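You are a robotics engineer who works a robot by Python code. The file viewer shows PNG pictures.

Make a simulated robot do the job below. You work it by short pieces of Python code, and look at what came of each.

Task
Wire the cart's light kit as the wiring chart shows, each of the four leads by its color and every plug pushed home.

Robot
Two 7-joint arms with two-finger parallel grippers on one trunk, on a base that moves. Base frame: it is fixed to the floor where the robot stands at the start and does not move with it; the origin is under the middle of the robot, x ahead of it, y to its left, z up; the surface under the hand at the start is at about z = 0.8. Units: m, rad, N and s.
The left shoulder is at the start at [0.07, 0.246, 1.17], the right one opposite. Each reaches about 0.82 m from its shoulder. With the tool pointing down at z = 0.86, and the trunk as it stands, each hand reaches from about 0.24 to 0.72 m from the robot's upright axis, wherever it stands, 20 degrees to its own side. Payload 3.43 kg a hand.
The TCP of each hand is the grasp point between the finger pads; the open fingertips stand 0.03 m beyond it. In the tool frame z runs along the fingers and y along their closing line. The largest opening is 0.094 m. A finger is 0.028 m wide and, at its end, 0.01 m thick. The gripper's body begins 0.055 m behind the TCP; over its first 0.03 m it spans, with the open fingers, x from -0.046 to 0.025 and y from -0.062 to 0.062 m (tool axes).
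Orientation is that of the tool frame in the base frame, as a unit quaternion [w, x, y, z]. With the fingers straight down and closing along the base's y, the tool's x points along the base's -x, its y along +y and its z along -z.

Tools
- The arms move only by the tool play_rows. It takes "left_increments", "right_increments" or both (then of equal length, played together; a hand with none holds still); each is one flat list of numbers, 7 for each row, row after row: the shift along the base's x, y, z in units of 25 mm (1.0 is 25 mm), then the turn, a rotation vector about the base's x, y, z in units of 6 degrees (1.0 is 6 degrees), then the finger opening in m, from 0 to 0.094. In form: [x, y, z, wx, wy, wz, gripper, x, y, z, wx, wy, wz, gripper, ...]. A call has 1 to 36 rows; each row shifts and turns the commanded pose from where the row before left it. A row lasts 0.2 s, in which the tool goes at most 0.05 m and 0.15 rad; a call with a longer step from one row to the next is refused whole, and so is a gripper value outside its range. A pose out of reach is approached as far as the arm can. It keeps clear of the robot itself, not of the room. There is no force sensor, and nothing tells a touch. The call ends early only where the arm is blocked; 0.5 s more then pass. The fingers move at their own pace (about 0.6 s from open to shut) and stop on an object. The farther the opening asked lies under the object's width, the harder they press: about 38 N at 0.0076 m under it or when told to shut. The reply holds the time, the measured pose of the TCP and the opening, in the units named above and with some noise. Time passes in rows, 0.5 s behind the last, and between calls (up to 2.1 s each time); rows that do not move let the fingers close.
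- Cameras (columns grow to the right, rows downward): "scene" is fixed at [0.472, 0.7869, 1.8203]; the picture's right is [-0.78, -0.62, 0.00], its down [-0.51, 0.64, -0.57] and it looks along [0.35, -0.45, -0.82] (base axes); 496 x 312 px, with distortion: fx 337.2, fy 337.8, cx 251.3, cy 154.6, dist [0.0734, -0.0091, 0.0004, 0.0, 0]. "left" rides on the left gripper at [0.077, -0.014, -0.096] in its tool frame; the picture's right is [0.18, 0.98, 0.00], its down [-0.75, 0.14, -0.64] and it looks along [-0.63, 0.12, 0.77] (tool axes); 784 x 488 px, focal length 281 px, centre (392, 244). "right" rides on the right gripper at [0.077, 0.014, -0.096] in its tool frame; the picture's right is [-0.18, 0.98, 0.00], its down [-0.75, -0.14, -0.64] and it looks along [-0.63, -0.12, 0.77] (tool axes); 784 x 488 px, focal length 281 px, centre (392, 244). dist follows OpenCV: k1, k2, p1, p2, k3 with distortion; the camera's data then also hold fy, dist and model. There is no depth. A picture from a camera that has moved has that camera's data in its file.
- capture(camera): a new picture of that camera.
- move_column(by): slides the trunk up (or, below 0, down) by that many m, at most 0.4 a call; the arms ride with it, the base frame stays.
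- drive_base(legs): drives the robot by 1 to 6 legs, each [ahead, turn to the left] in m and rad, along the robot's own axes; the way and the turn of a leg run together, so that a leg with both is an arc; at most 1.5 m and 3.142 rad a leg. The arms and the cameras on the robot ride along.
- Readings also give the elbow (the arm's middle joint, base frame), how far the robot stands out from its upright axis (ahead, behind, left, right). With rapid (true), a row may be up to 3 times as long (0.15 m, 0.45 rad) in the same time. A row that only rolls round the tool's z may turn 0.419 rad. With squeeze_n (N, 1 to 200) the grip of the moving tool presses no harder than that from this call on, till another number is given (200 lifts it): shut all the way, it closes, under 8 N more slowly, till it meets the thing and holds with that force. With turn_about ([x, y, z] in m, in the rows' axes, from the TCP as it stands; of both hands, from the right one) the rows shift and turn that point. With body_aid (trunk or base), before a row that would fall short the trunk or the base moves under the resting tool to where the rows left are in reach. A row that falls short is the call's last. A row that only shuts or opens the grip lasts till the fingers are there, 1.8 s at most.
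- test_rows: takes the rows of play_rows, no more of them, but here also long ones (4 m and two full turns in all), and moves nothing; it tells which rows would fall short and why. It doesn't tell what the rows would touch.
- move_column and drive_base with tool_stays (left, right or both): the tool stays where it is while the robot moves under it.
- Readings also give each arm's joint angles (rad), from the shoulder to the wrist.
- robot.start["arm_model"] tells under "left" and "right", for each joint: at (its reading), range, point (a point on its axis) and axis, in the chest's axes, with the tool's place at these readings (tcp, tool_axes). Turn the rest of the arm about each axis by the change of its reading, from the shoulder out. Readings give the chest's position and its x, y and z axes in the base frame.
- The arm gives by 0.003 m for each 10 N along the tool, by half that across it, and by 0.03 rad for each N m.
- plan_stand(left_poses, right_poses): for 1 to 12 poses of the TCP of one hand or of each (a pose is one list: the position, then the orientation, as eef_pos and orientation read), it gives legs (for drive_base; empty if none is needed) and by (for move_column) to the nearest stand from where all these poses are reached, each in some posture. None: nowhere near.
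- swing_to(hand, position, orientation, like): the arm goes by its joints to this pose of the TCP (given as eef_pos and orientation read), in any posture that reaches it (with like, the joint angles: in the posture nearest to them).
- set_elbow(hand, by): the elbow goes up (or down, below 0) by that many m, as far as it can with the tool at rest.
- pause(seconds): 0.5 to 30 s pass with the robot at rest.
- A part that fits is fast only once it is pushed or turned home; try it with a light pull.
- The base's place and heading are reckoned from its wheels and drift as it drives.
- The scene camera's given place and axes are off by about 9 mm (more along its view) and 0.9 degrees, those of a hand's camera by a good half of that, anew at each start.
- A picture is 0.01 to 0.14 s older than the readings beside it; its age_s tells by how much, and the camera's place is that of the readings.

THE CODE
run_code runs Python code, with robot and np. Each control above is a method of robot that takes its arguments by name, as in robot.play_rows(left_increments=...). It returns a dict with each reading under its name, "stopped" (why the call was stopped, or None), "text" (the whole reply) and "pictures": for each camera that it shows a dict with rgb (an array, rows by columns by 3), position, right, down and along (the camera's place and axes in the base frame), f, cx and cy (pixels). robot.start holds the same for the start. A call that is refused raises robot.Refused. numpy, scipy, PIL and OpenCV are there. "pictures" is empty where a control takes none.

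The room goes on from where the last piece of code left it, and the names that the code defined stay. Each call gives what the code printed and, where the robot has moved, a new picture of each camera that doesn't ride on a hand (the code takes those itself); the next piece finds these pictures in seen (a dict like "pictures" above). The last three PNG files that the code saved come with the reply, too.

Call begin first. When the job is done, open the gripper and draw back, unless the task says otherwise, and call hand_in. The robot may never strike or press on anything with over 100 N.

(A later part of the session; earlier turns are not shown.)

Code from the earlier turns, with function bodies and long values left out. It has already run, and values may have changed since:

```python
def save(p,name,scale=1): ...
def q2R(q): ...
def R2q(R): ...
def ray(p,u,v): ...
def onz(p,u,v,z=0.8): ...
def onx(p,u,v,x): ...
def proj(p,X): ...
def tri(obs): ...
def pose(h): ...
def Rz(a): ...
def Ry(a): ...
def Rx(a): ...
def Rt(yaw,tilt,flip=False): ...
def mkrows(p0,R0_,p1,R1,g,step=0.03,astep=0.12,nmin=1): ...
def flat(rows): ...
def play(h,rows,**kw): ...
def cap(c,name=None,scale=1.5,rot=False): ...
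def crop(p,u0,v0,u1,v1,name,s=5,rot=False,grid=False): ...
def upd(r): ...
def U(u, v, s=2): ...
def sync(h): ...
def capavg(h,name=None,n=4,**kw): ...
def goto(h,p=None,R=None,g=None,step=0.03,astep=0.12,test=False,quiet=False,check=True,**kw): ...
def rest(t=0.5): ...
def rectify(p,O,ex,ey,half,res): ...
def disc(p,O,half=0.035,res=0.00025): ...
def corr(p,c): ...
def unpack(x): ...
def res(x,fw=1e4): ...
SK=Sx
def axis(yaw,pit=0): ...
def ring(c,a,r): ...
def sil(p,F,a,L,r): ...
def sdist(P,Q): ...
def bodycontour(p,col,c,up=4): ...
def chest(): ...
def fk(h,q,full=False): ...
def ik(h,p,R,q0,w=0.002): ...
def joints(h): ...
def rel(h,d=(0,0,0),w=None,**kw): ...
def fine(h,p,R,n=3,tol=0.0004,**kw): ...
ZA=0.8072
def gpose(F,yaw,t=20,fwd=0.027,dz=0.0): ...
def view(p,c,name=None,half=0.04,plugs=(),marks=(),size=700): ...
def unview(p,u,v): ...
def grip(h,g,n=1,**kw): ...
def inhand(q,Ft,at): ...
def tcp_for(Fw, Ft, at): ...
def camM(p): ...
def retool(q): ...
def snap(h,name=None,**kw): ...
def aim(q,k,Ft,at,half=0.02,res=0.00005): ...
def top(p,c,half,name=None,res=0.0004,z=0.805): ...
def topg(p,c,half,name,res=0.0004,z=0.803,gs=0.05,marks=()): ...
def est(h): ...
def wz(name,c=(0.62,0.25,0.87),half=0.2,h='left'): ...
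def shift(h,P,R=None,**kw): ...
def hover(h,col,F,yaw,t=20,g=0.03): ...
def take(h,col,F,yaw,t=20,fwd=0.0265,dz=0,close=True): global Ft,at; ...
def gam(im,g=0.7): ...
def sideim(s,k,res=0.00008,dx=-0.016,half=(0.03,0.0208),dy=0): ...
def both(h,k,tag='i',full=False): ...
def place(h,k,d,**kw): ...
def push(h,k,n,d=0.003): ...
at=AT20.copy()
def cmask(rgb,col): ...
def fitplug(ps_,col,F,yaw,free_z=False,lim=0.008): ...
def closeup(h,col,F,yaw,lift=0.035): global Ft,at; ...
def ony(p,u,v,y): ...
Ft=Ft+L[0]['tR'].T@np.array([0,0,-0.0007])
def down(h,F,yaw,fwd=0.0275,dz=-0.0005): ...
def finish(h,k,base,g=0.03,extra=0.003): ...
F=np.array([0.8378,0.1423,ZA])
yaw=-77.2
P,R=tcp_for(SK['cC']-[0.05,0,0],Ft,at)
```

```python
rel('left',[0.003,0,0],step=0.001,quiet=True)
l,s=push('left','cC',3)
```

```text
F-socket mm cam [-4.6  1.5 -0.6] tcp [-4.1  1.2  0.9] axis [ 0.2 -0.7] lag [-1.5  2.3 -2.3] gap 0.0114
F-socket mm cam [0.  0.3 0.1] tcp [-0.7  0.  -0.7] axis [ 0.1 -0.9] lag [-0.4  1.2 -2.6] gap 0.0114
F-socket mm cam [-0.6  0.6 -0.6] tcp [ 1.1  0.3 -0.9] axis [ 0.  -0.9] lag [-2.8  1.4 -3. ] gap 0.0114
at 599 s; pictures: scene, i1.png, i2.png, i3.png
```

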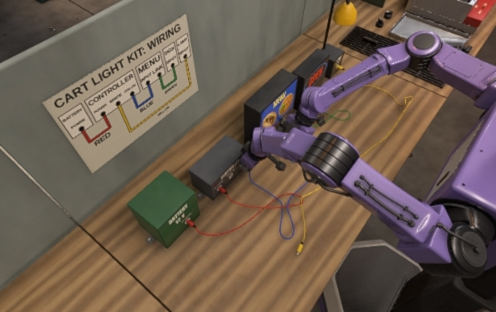

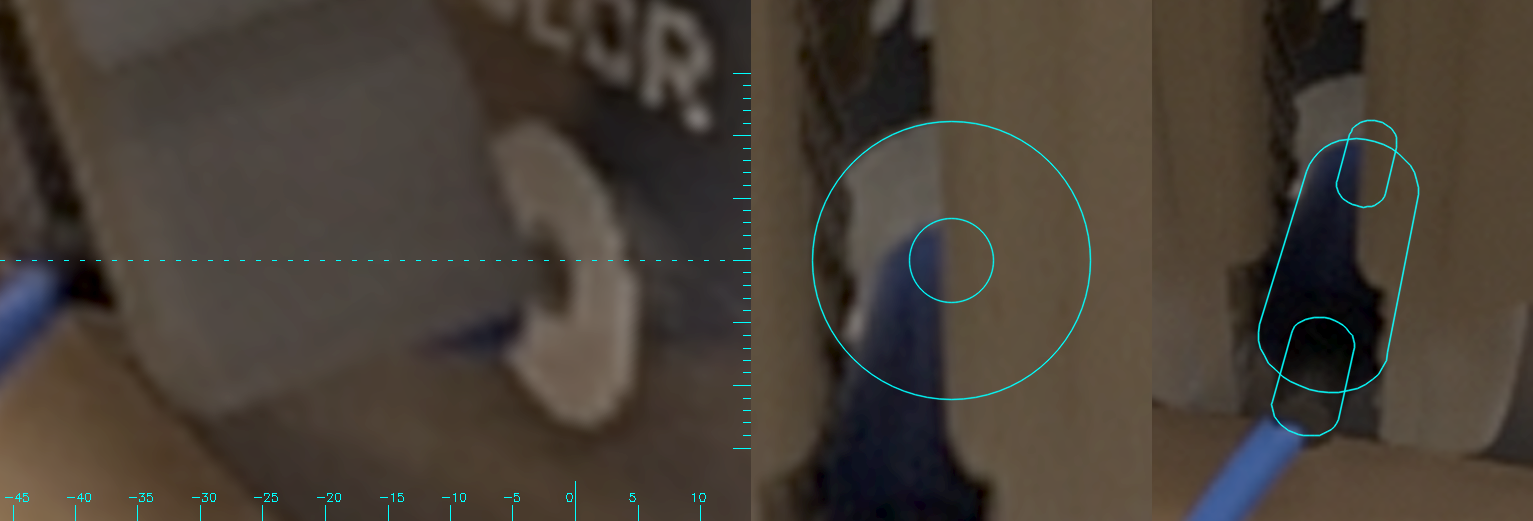

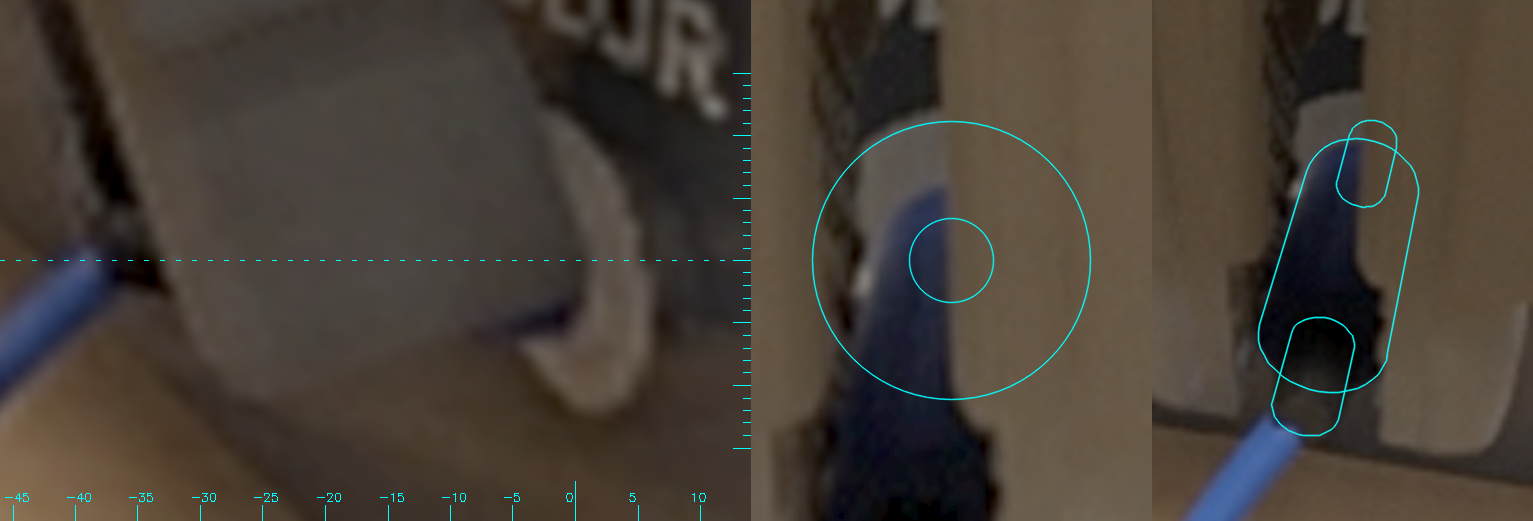

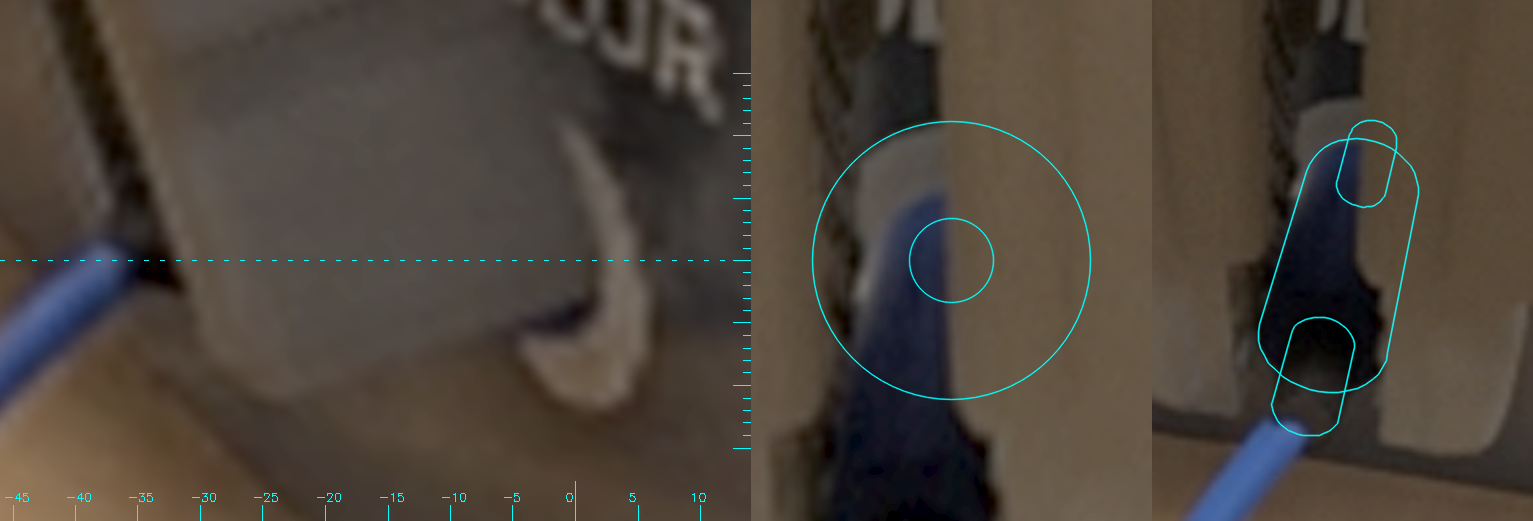

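```python
finish('left','cC',0.003)
```

```text
F-socket mm cam [ 0.4  0.8 -0.9] tcp [ 1.1  0.3 -0.9] axis [-0.1 -1.2] lag [-5.2  1.6 -3. ] gap 0.0114
F-socket mm cam [-0.2  0.6 -0.1] tcp [ 1.1  0.3 -1. ] axis [-0.  -0.3] lag [ 4.3  1.5 -3.1] gap 0.0114
left gap 0.0294 [0.8761 0.2811 0.8714]
at 607 s; pictures: scene, i1.png, i2.png, i3.png
```

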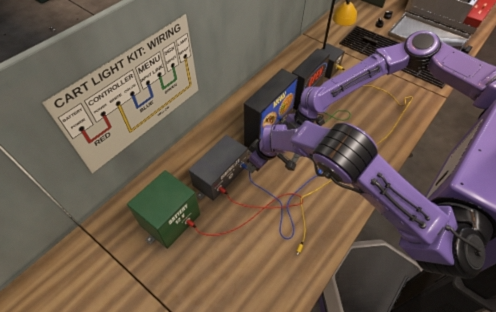

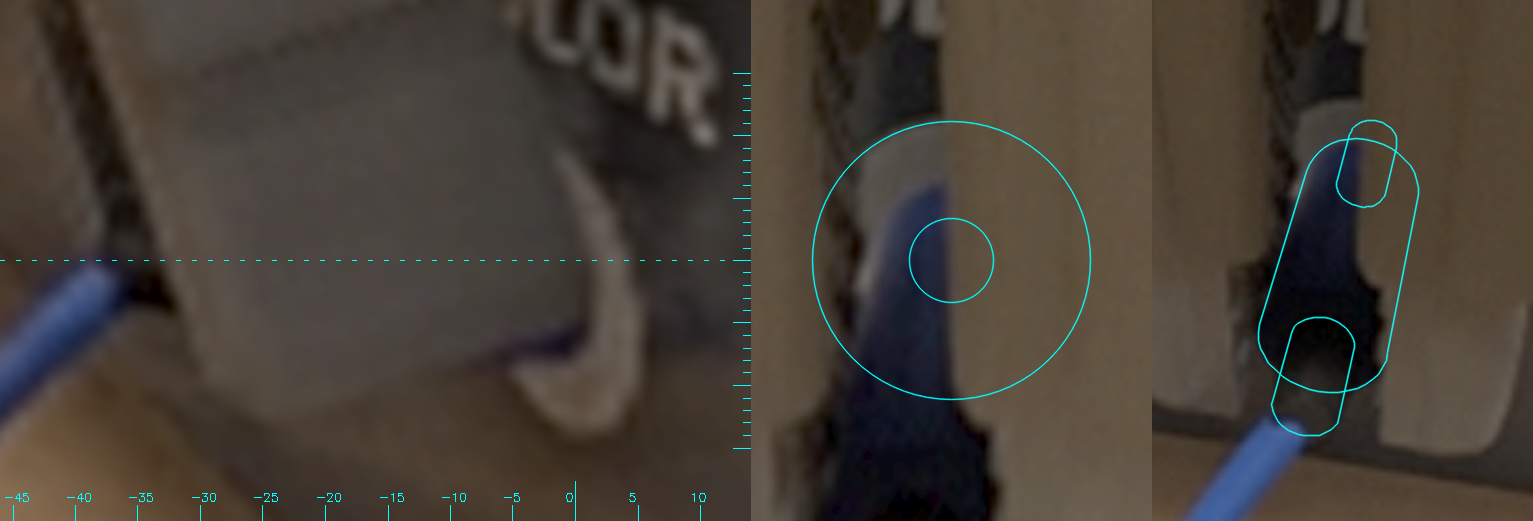

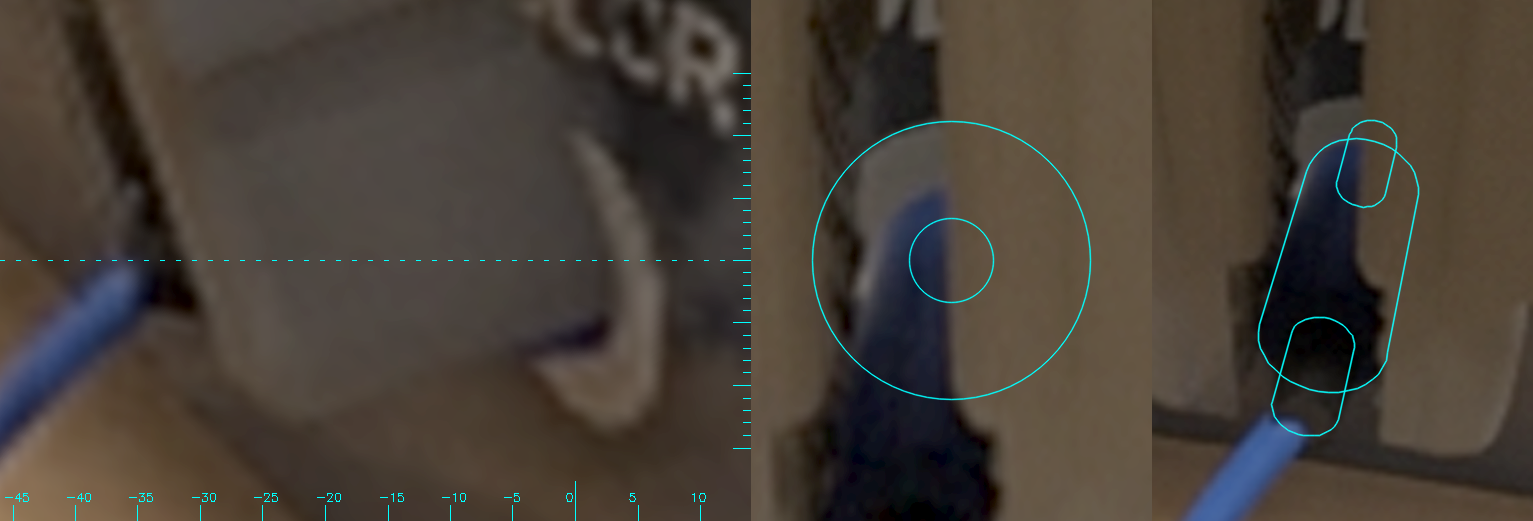

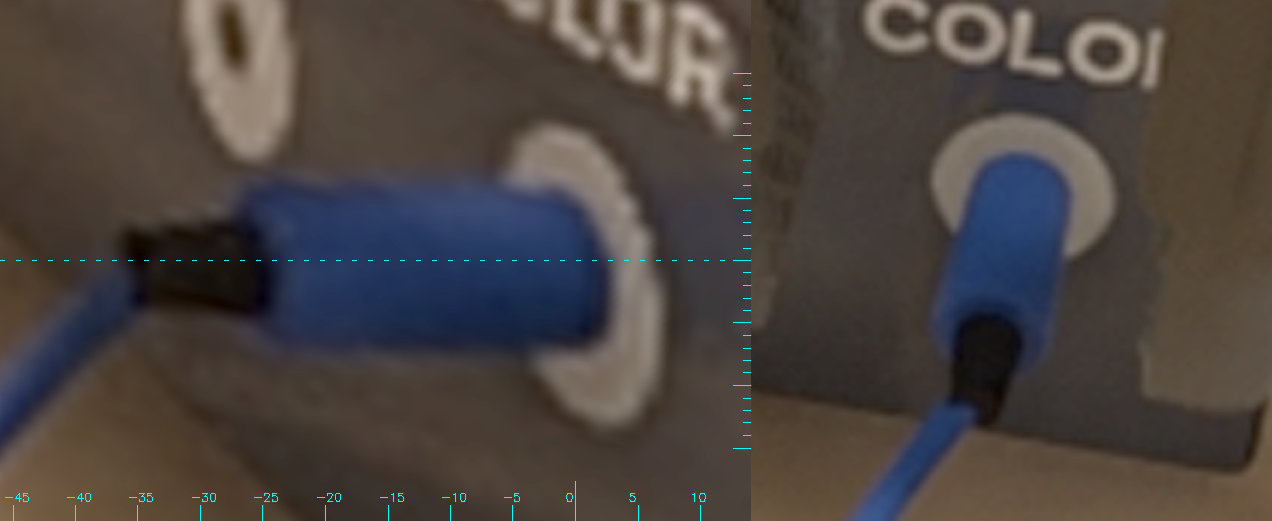

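```python
import inspect
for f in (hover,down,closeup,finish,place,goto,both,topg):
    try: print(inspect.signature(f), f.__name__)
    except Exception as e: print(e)
print(est('left'),est('right'))
goto('right',[0.74,-0.05,0.99],Rt(60,25))
goto('left',[0.80,0.28,0.96],Rt(0,20))
goto('left',[0.68,0.26,1.0],Rt(0,10))
p=snap('left','l')
topg(p,(0.68,0.25),(0.30,0.22),'t',res=0.0005)
cap('scene','sc',scale=3)
```

```text
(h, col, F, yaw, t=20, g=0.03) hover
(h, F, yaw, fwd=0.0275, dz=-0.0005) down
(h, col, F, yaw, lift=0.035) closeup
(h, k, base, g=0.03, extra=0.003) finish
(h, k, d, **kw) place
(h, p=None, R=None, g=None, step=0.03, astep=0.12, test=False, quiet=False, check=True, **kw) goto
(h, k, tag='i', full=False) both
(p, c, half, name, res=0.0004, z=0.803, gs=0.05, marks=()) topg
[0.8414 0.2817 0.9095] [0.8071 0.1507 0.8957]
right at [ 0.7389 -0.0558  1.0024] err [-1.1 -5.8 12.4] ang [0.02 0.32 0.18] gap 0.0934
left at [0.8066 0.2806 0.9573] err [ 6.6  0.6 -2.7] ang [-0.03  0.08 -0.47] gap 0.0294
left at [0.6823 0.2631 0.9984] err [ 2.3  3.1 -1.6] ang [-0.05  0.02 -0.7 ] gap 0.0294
at 612 s; pictures: scene, l.png, t.png, sc.png
```

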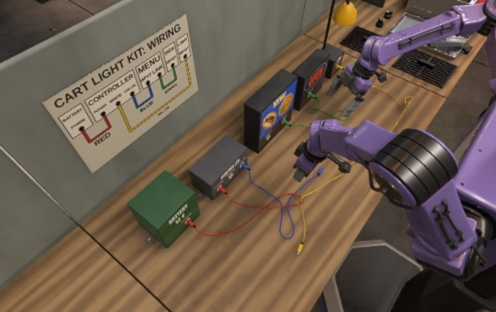

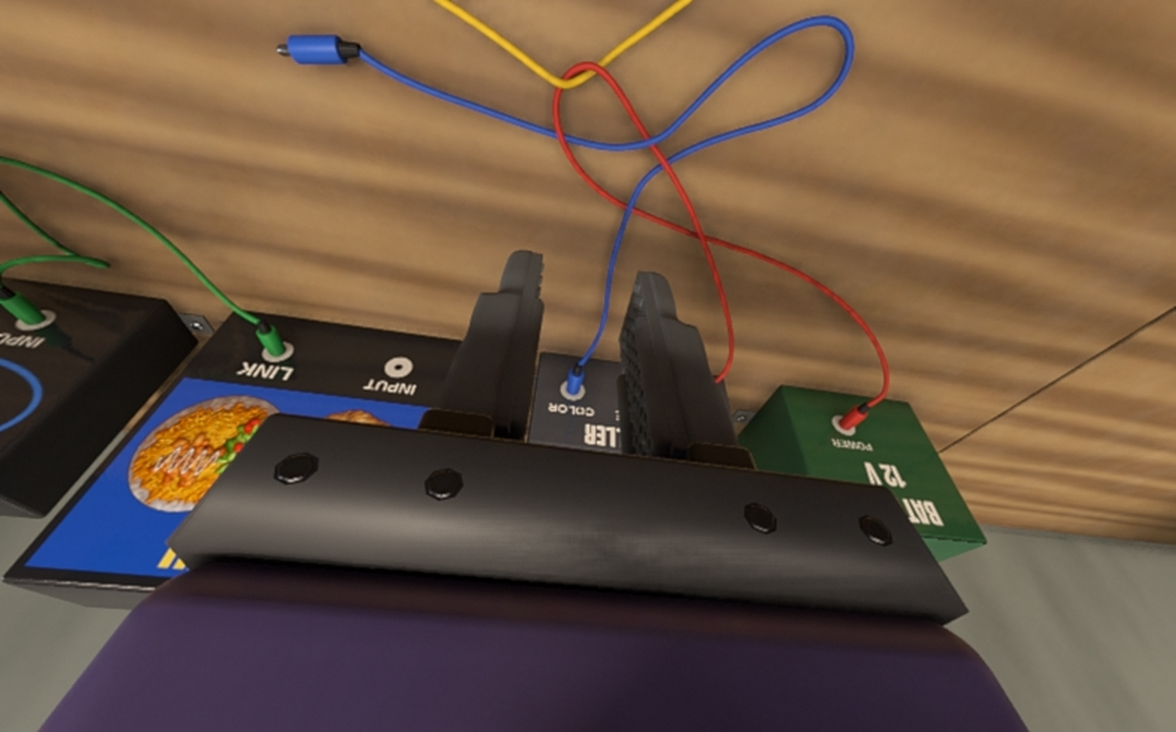

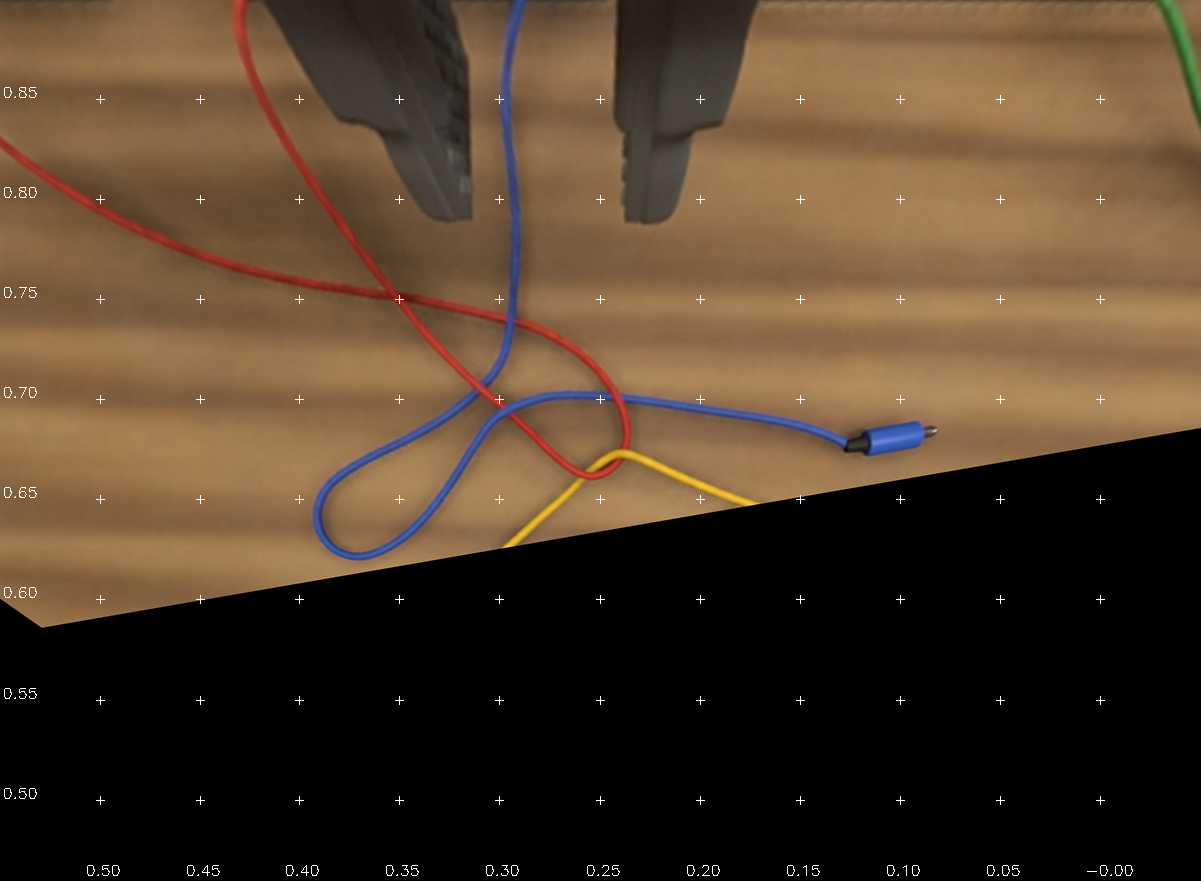

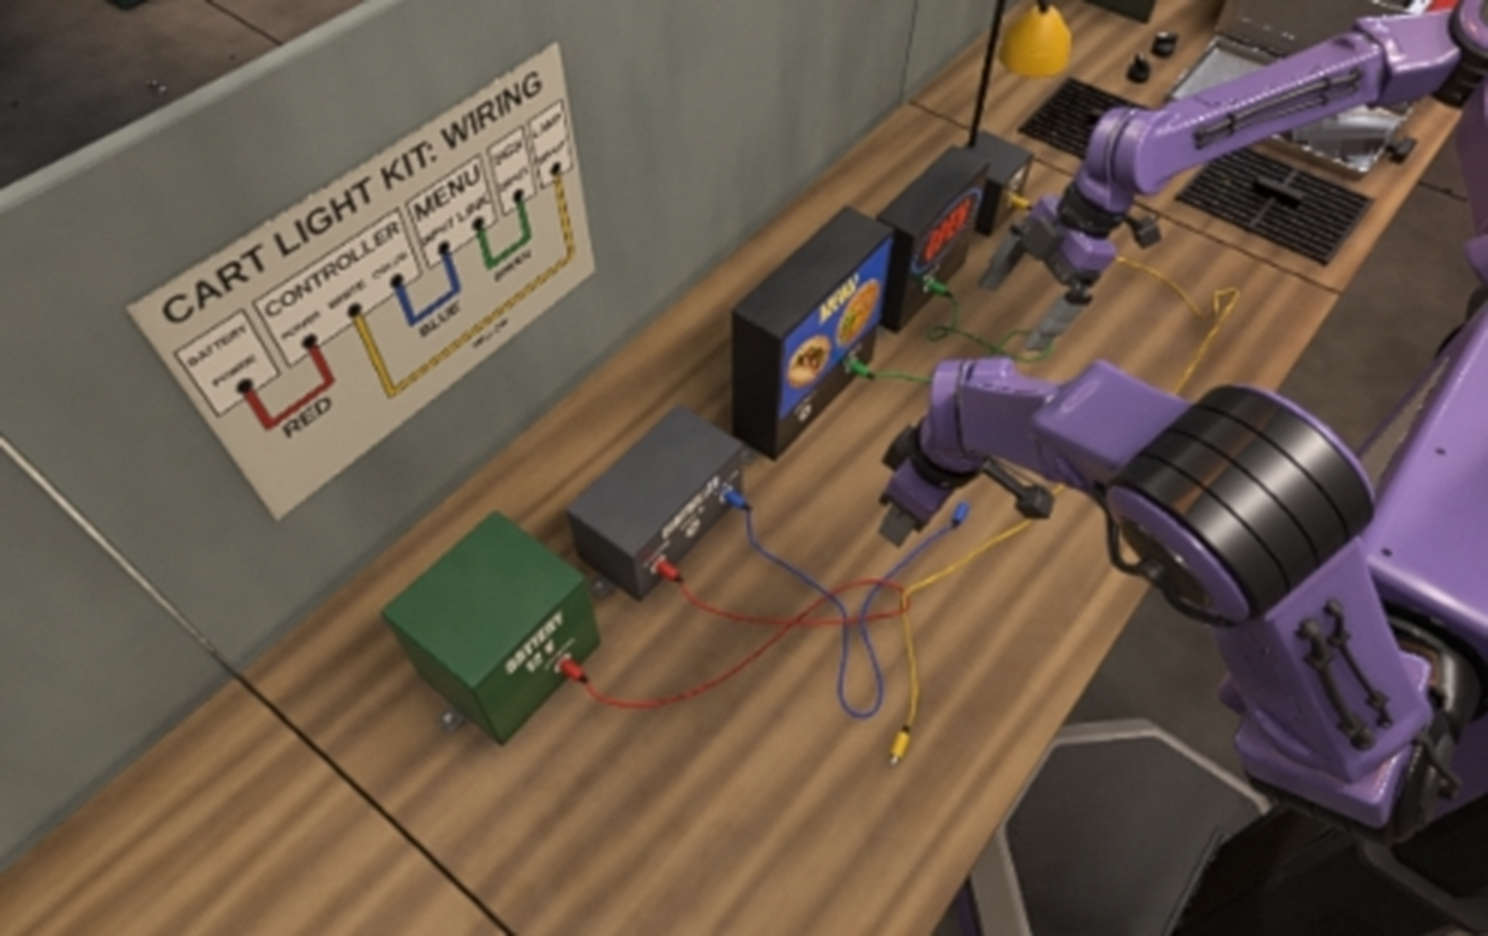

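```python
goto('right',[0.70,-0.16,1.0],Rt(60,25))
F=np.array([0.685,0.089]); yaw=-78
F,yaw=hover('left','b',F,yaw,g=0.028)
print(F,yaw)
```

```text
right at [ 0.704  -0.1647  1.013 ] err [ 4.  -4.7 13. ] ang [0.02 0.32 0.18] gap 0.0934
b F [0.6848 0.0965 0.8072] yaw -80.2 r 5.94 rms 0.62
b F [0.6841 0.0944 0.8072] yaw -80.2 r 5.64 rms 0.71
b F [0.6842 0.0952 0.8072] yaw -81.3 r 5.73 rms 1.04
[0.6842 0.0952 0.8072] -81.28240151053602
at 618 s; pictures: scene, h1.png, h2.png, v.png
```

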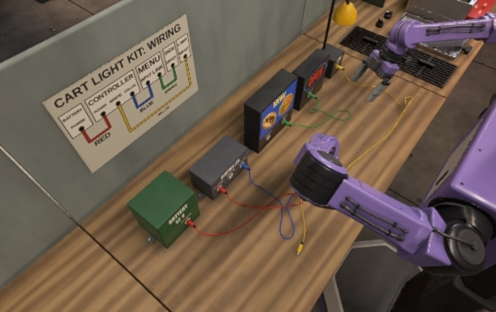

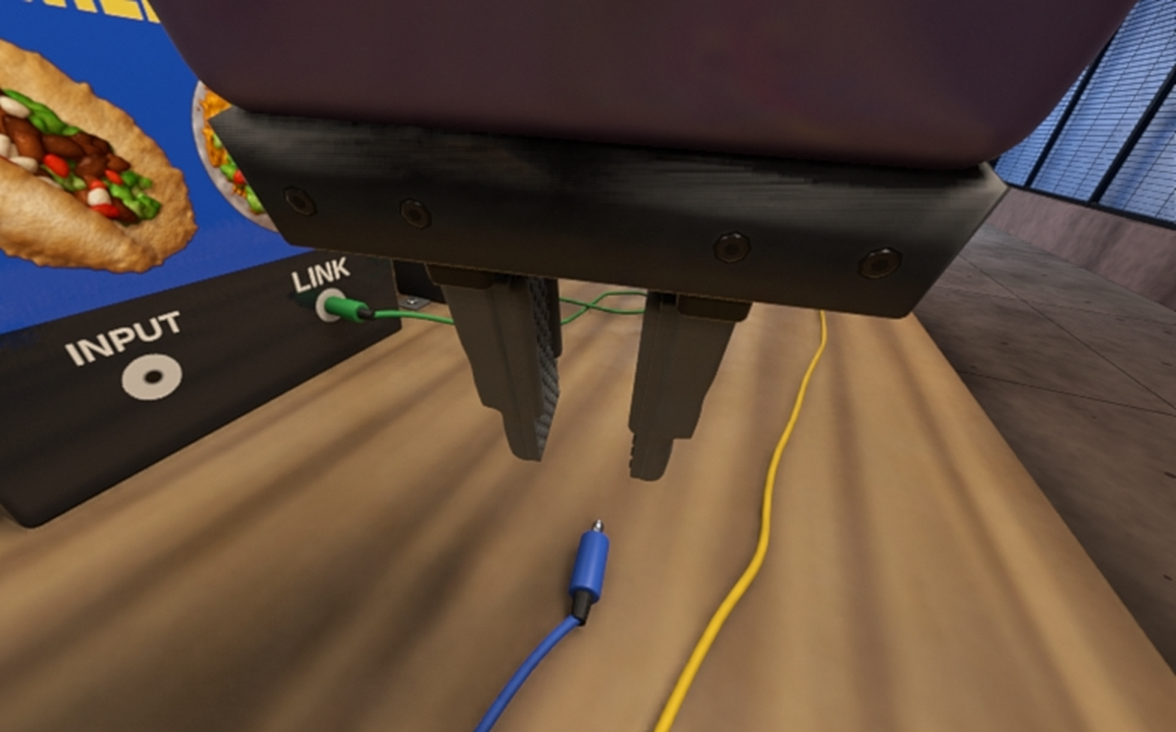

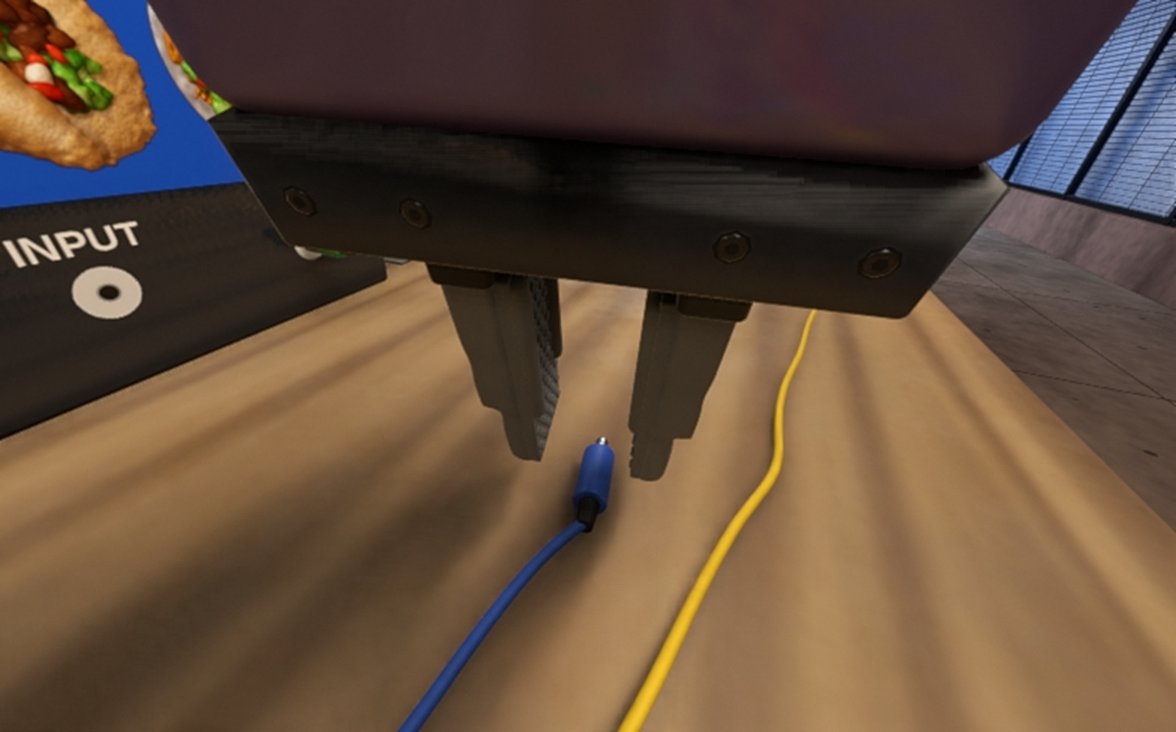

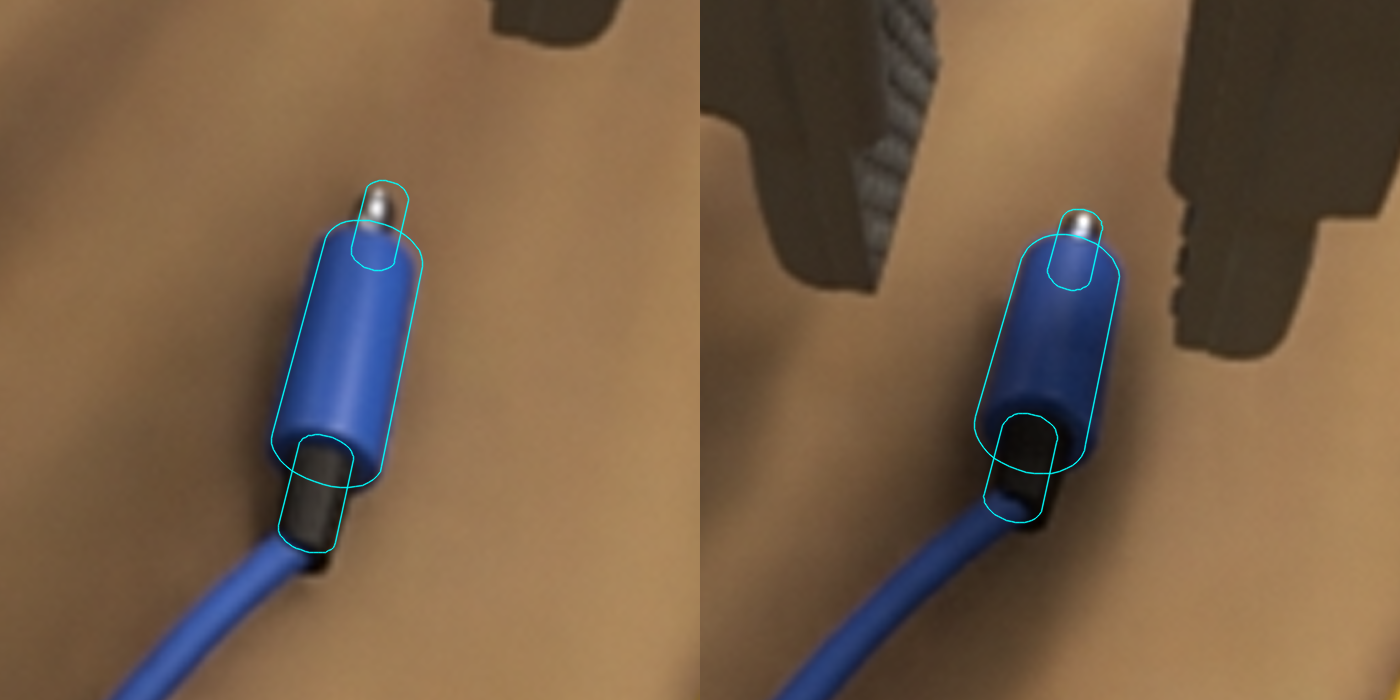

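```python
yaw=-80.5
r=down('left',F,yaw)
print(r)
```

```text
grasp err [1.  1.7 0.9]
grasp err [-0.2 -0.2 -0.4]
None
at 621 s; pictures: scene
```

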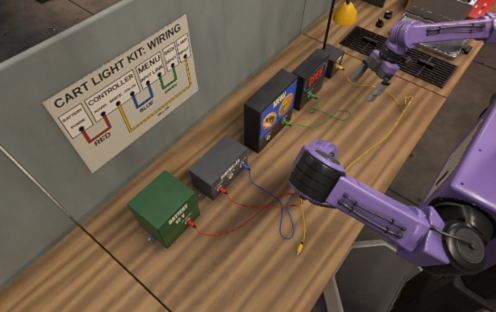

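```python
p=snap('left','l')
closeup('left','b',F,yaw)
print(Ft,at)
```

```text
b F [0.6843 0.0945 0.8072] yaw -80.9 r 5.67 rms 0.76
in tool [-0.0173 -0.0004  0.0342] [-0.9372 -0.0002  0.3488] fwd 0.028131006966497084
left gap 0.0174 [0.6787 0.1216 0.8324]
left gap 0.0115 [0.6789 0.1216 0.8325]
left at [0.6778 0.1211 0.8683] err [ 5.3  0.3 -1. ] ang [ 0.11  0.04 -0.55] gap 0.0115
[-0.0173 -0.      0.0342] [-0.9372 -0.      0.3488]
at 625 s; pictures: scene, l.png, lift.png, v.png
```

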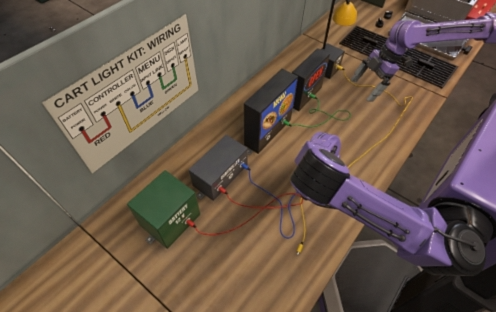

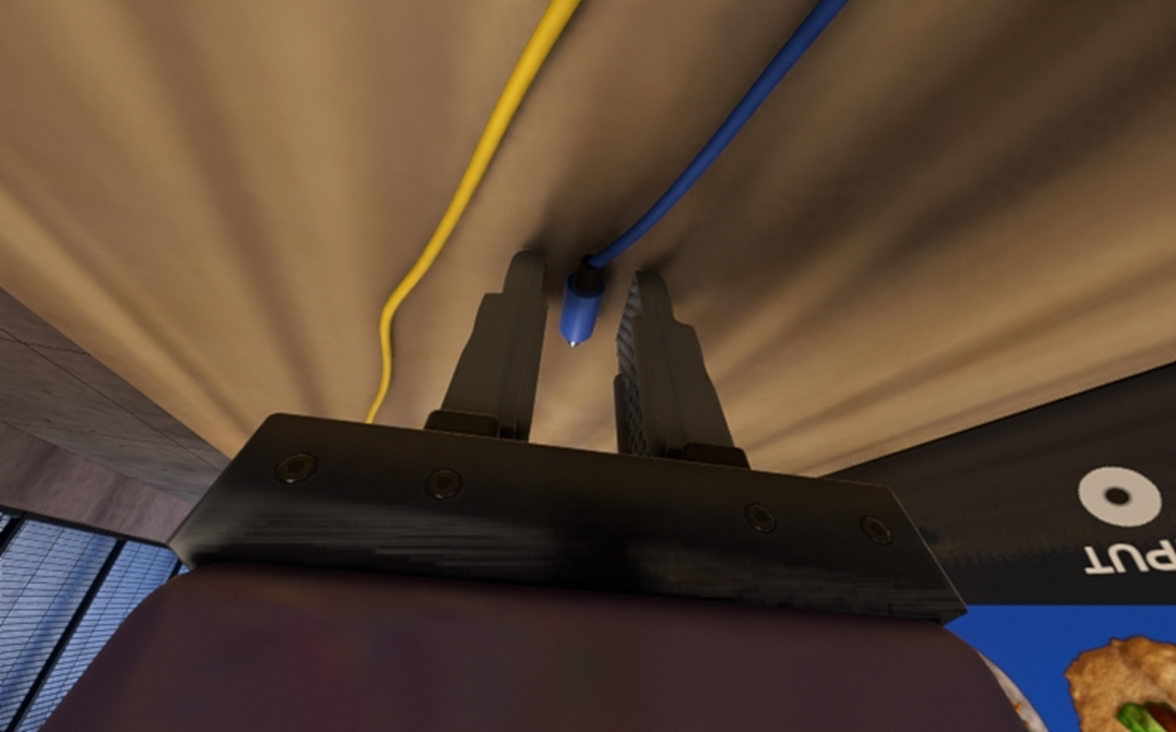

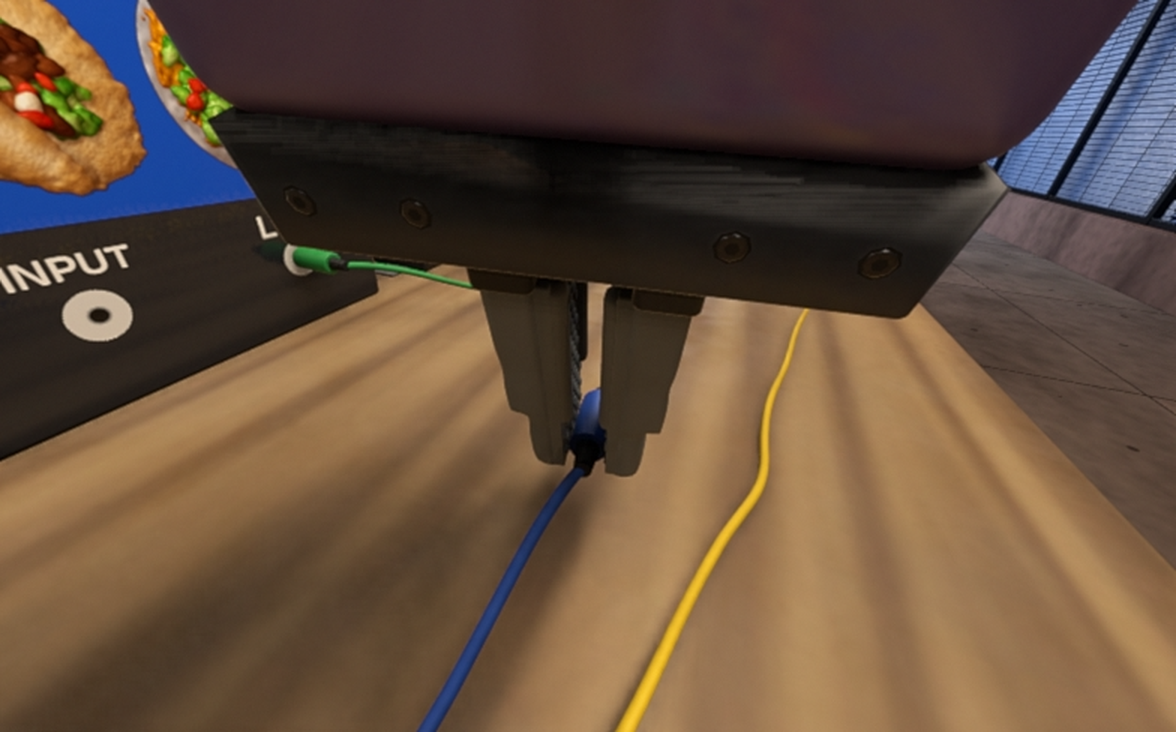

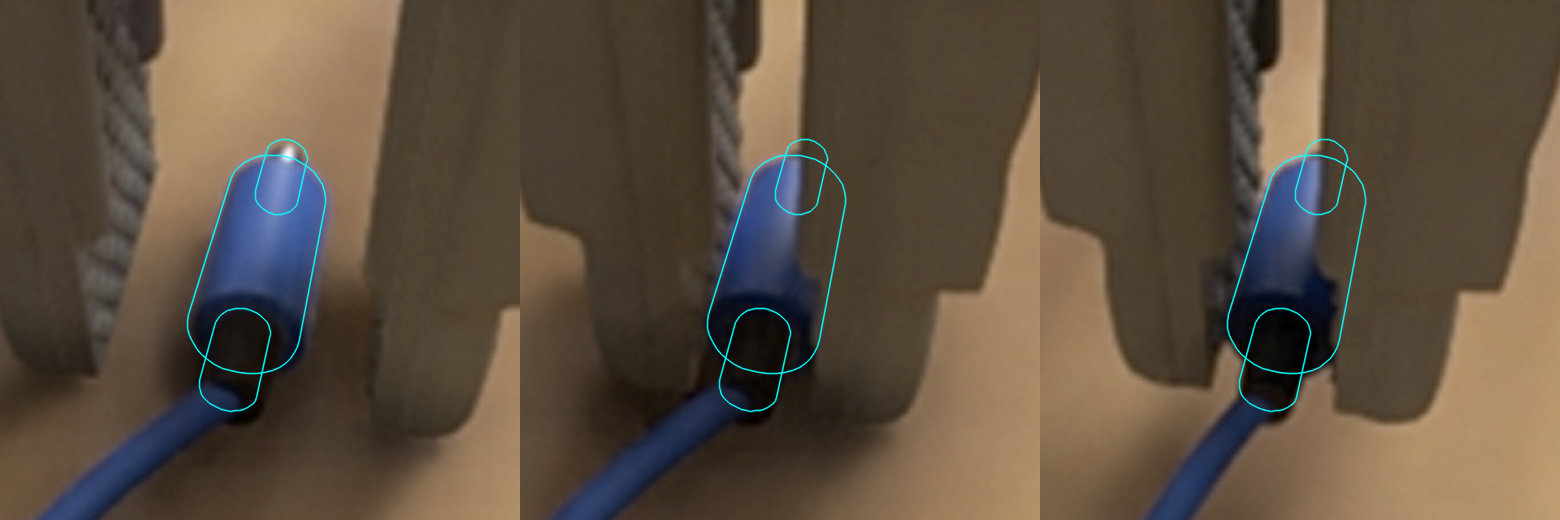

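```python
k='mI'
P,R=tcp_for(SK[k]-[0.05,0,0],Ft,at)
goto('left',P,R,step=0.012,astep=0.08)
p=snap('left','l')
cap('scene','sc',scale=3)
print(joints('left'))
```

```text
left at [0.8284 0.1273 0.8694] err [ 4.4  1.  -2.1] ang [-0.03  0.26 -0.47] gap 0.0115
[ 2.068 -0.178  0.456  1.436 -0.853 -0.593  1.332]
at 629 s; pictures: scene, l.png, sc.png
```

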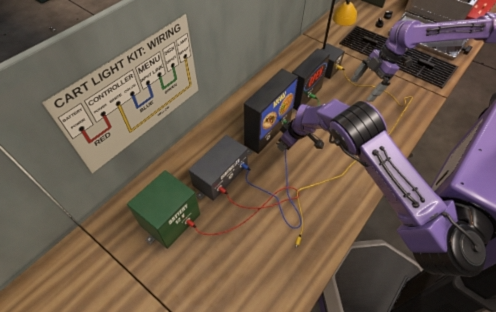

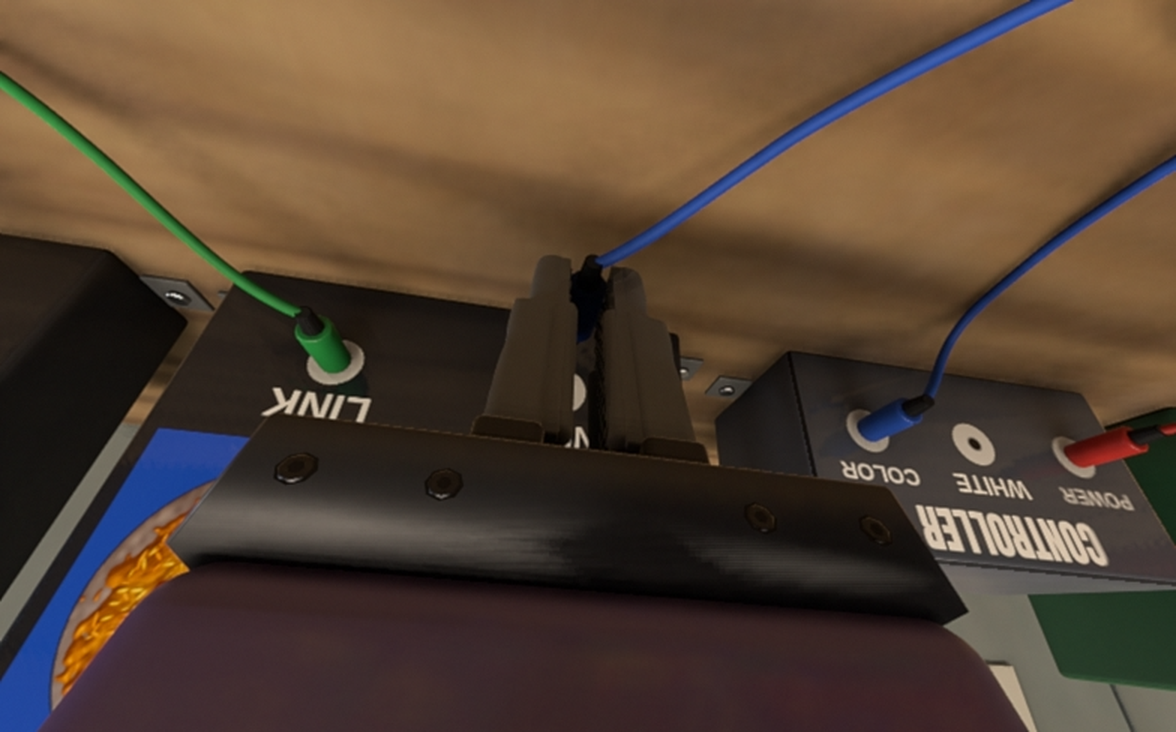

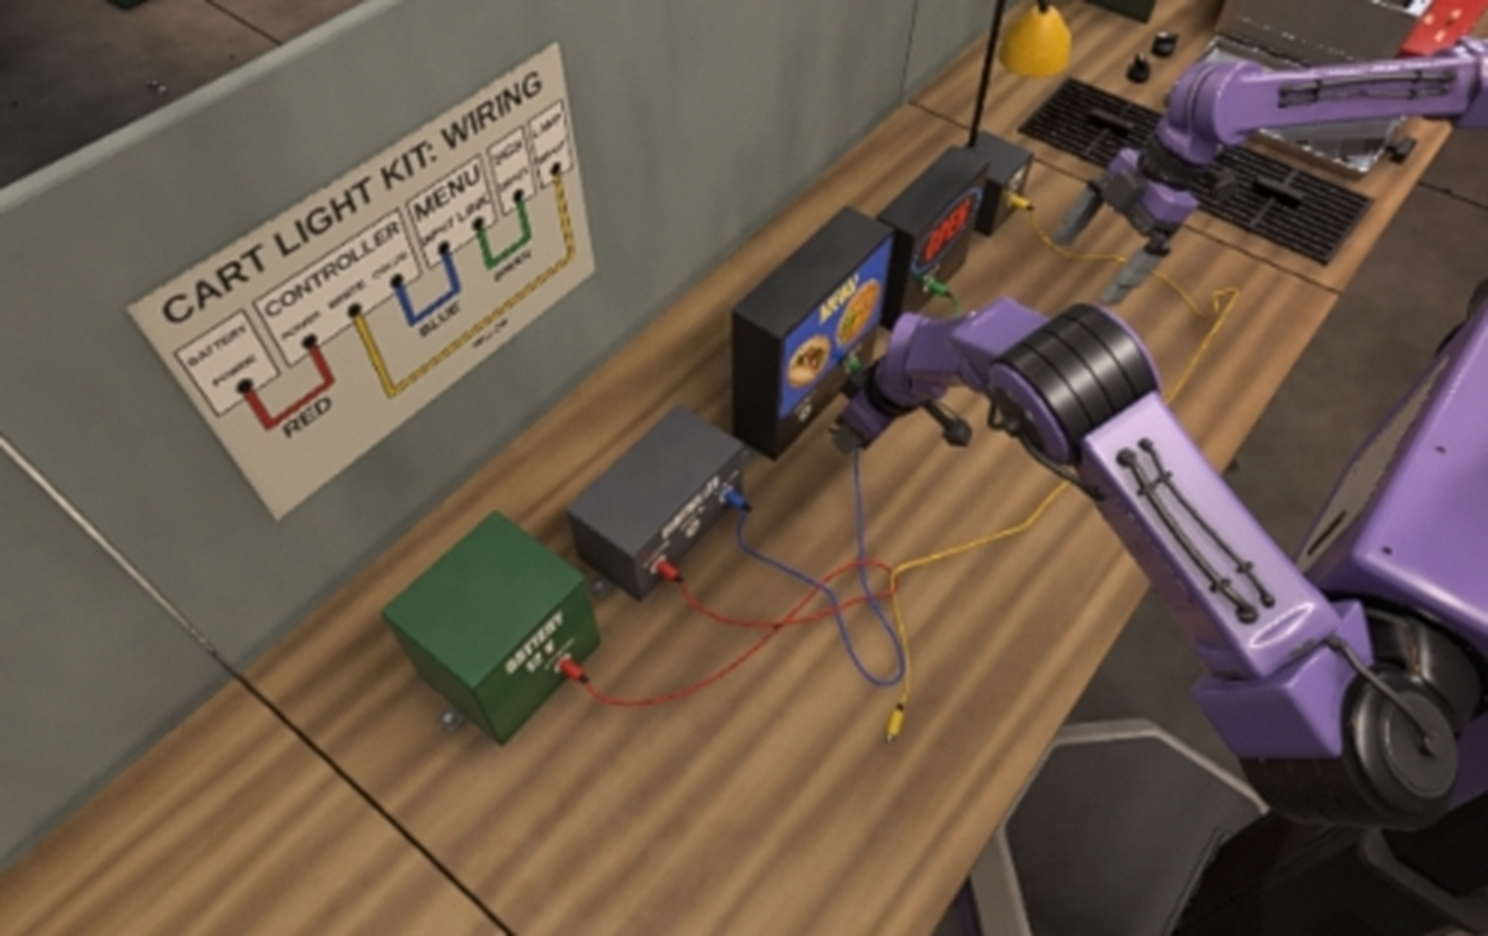

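```python
goto('right',[0.78,-0.04,0.93],Rt(76,32))
shift('right',np.array([0.803,-0.004,0.897]),Rt(76,32))
print(est('right'))
place('left',k,0.025); place('left',k,0.016)
both('left',k,'i',full=True)
```

```text
right at [ 0.784  -0.0424  0.9425] err [ 4.  -2.4 12.5] ang [-0.07  0.13  0.01] gap 0.0934
right at [ 0.8036 -0.0047  0.8946] err [ 4.6 -3.1  9.8] ang [-0.16  0.11 -0.02] gap 0.0934
[ 0.8038 -0.0051  0.8946]
left at [0.8497 0.126  0.872 ] err [ 5.3  0.4 -3.2] ang [-0.26  0.15 -0.51] gap 0.0115
left at [0.8568 0.126  0.873 ] err [ 4.2  0.2 -1.1] ang [-0.13  0.4  -0.6 ] gap 0.0115
F-socket mm cam [-16.1  -0.7   1.6] tcp [-17.3  -0.3   1.4] axis [-0.  -0.2] lag [ 4.8 -0.1 -0.9] gap 0.0115
at 633 s; pictures: scene, i_own.png, i_side.png, i.png
```

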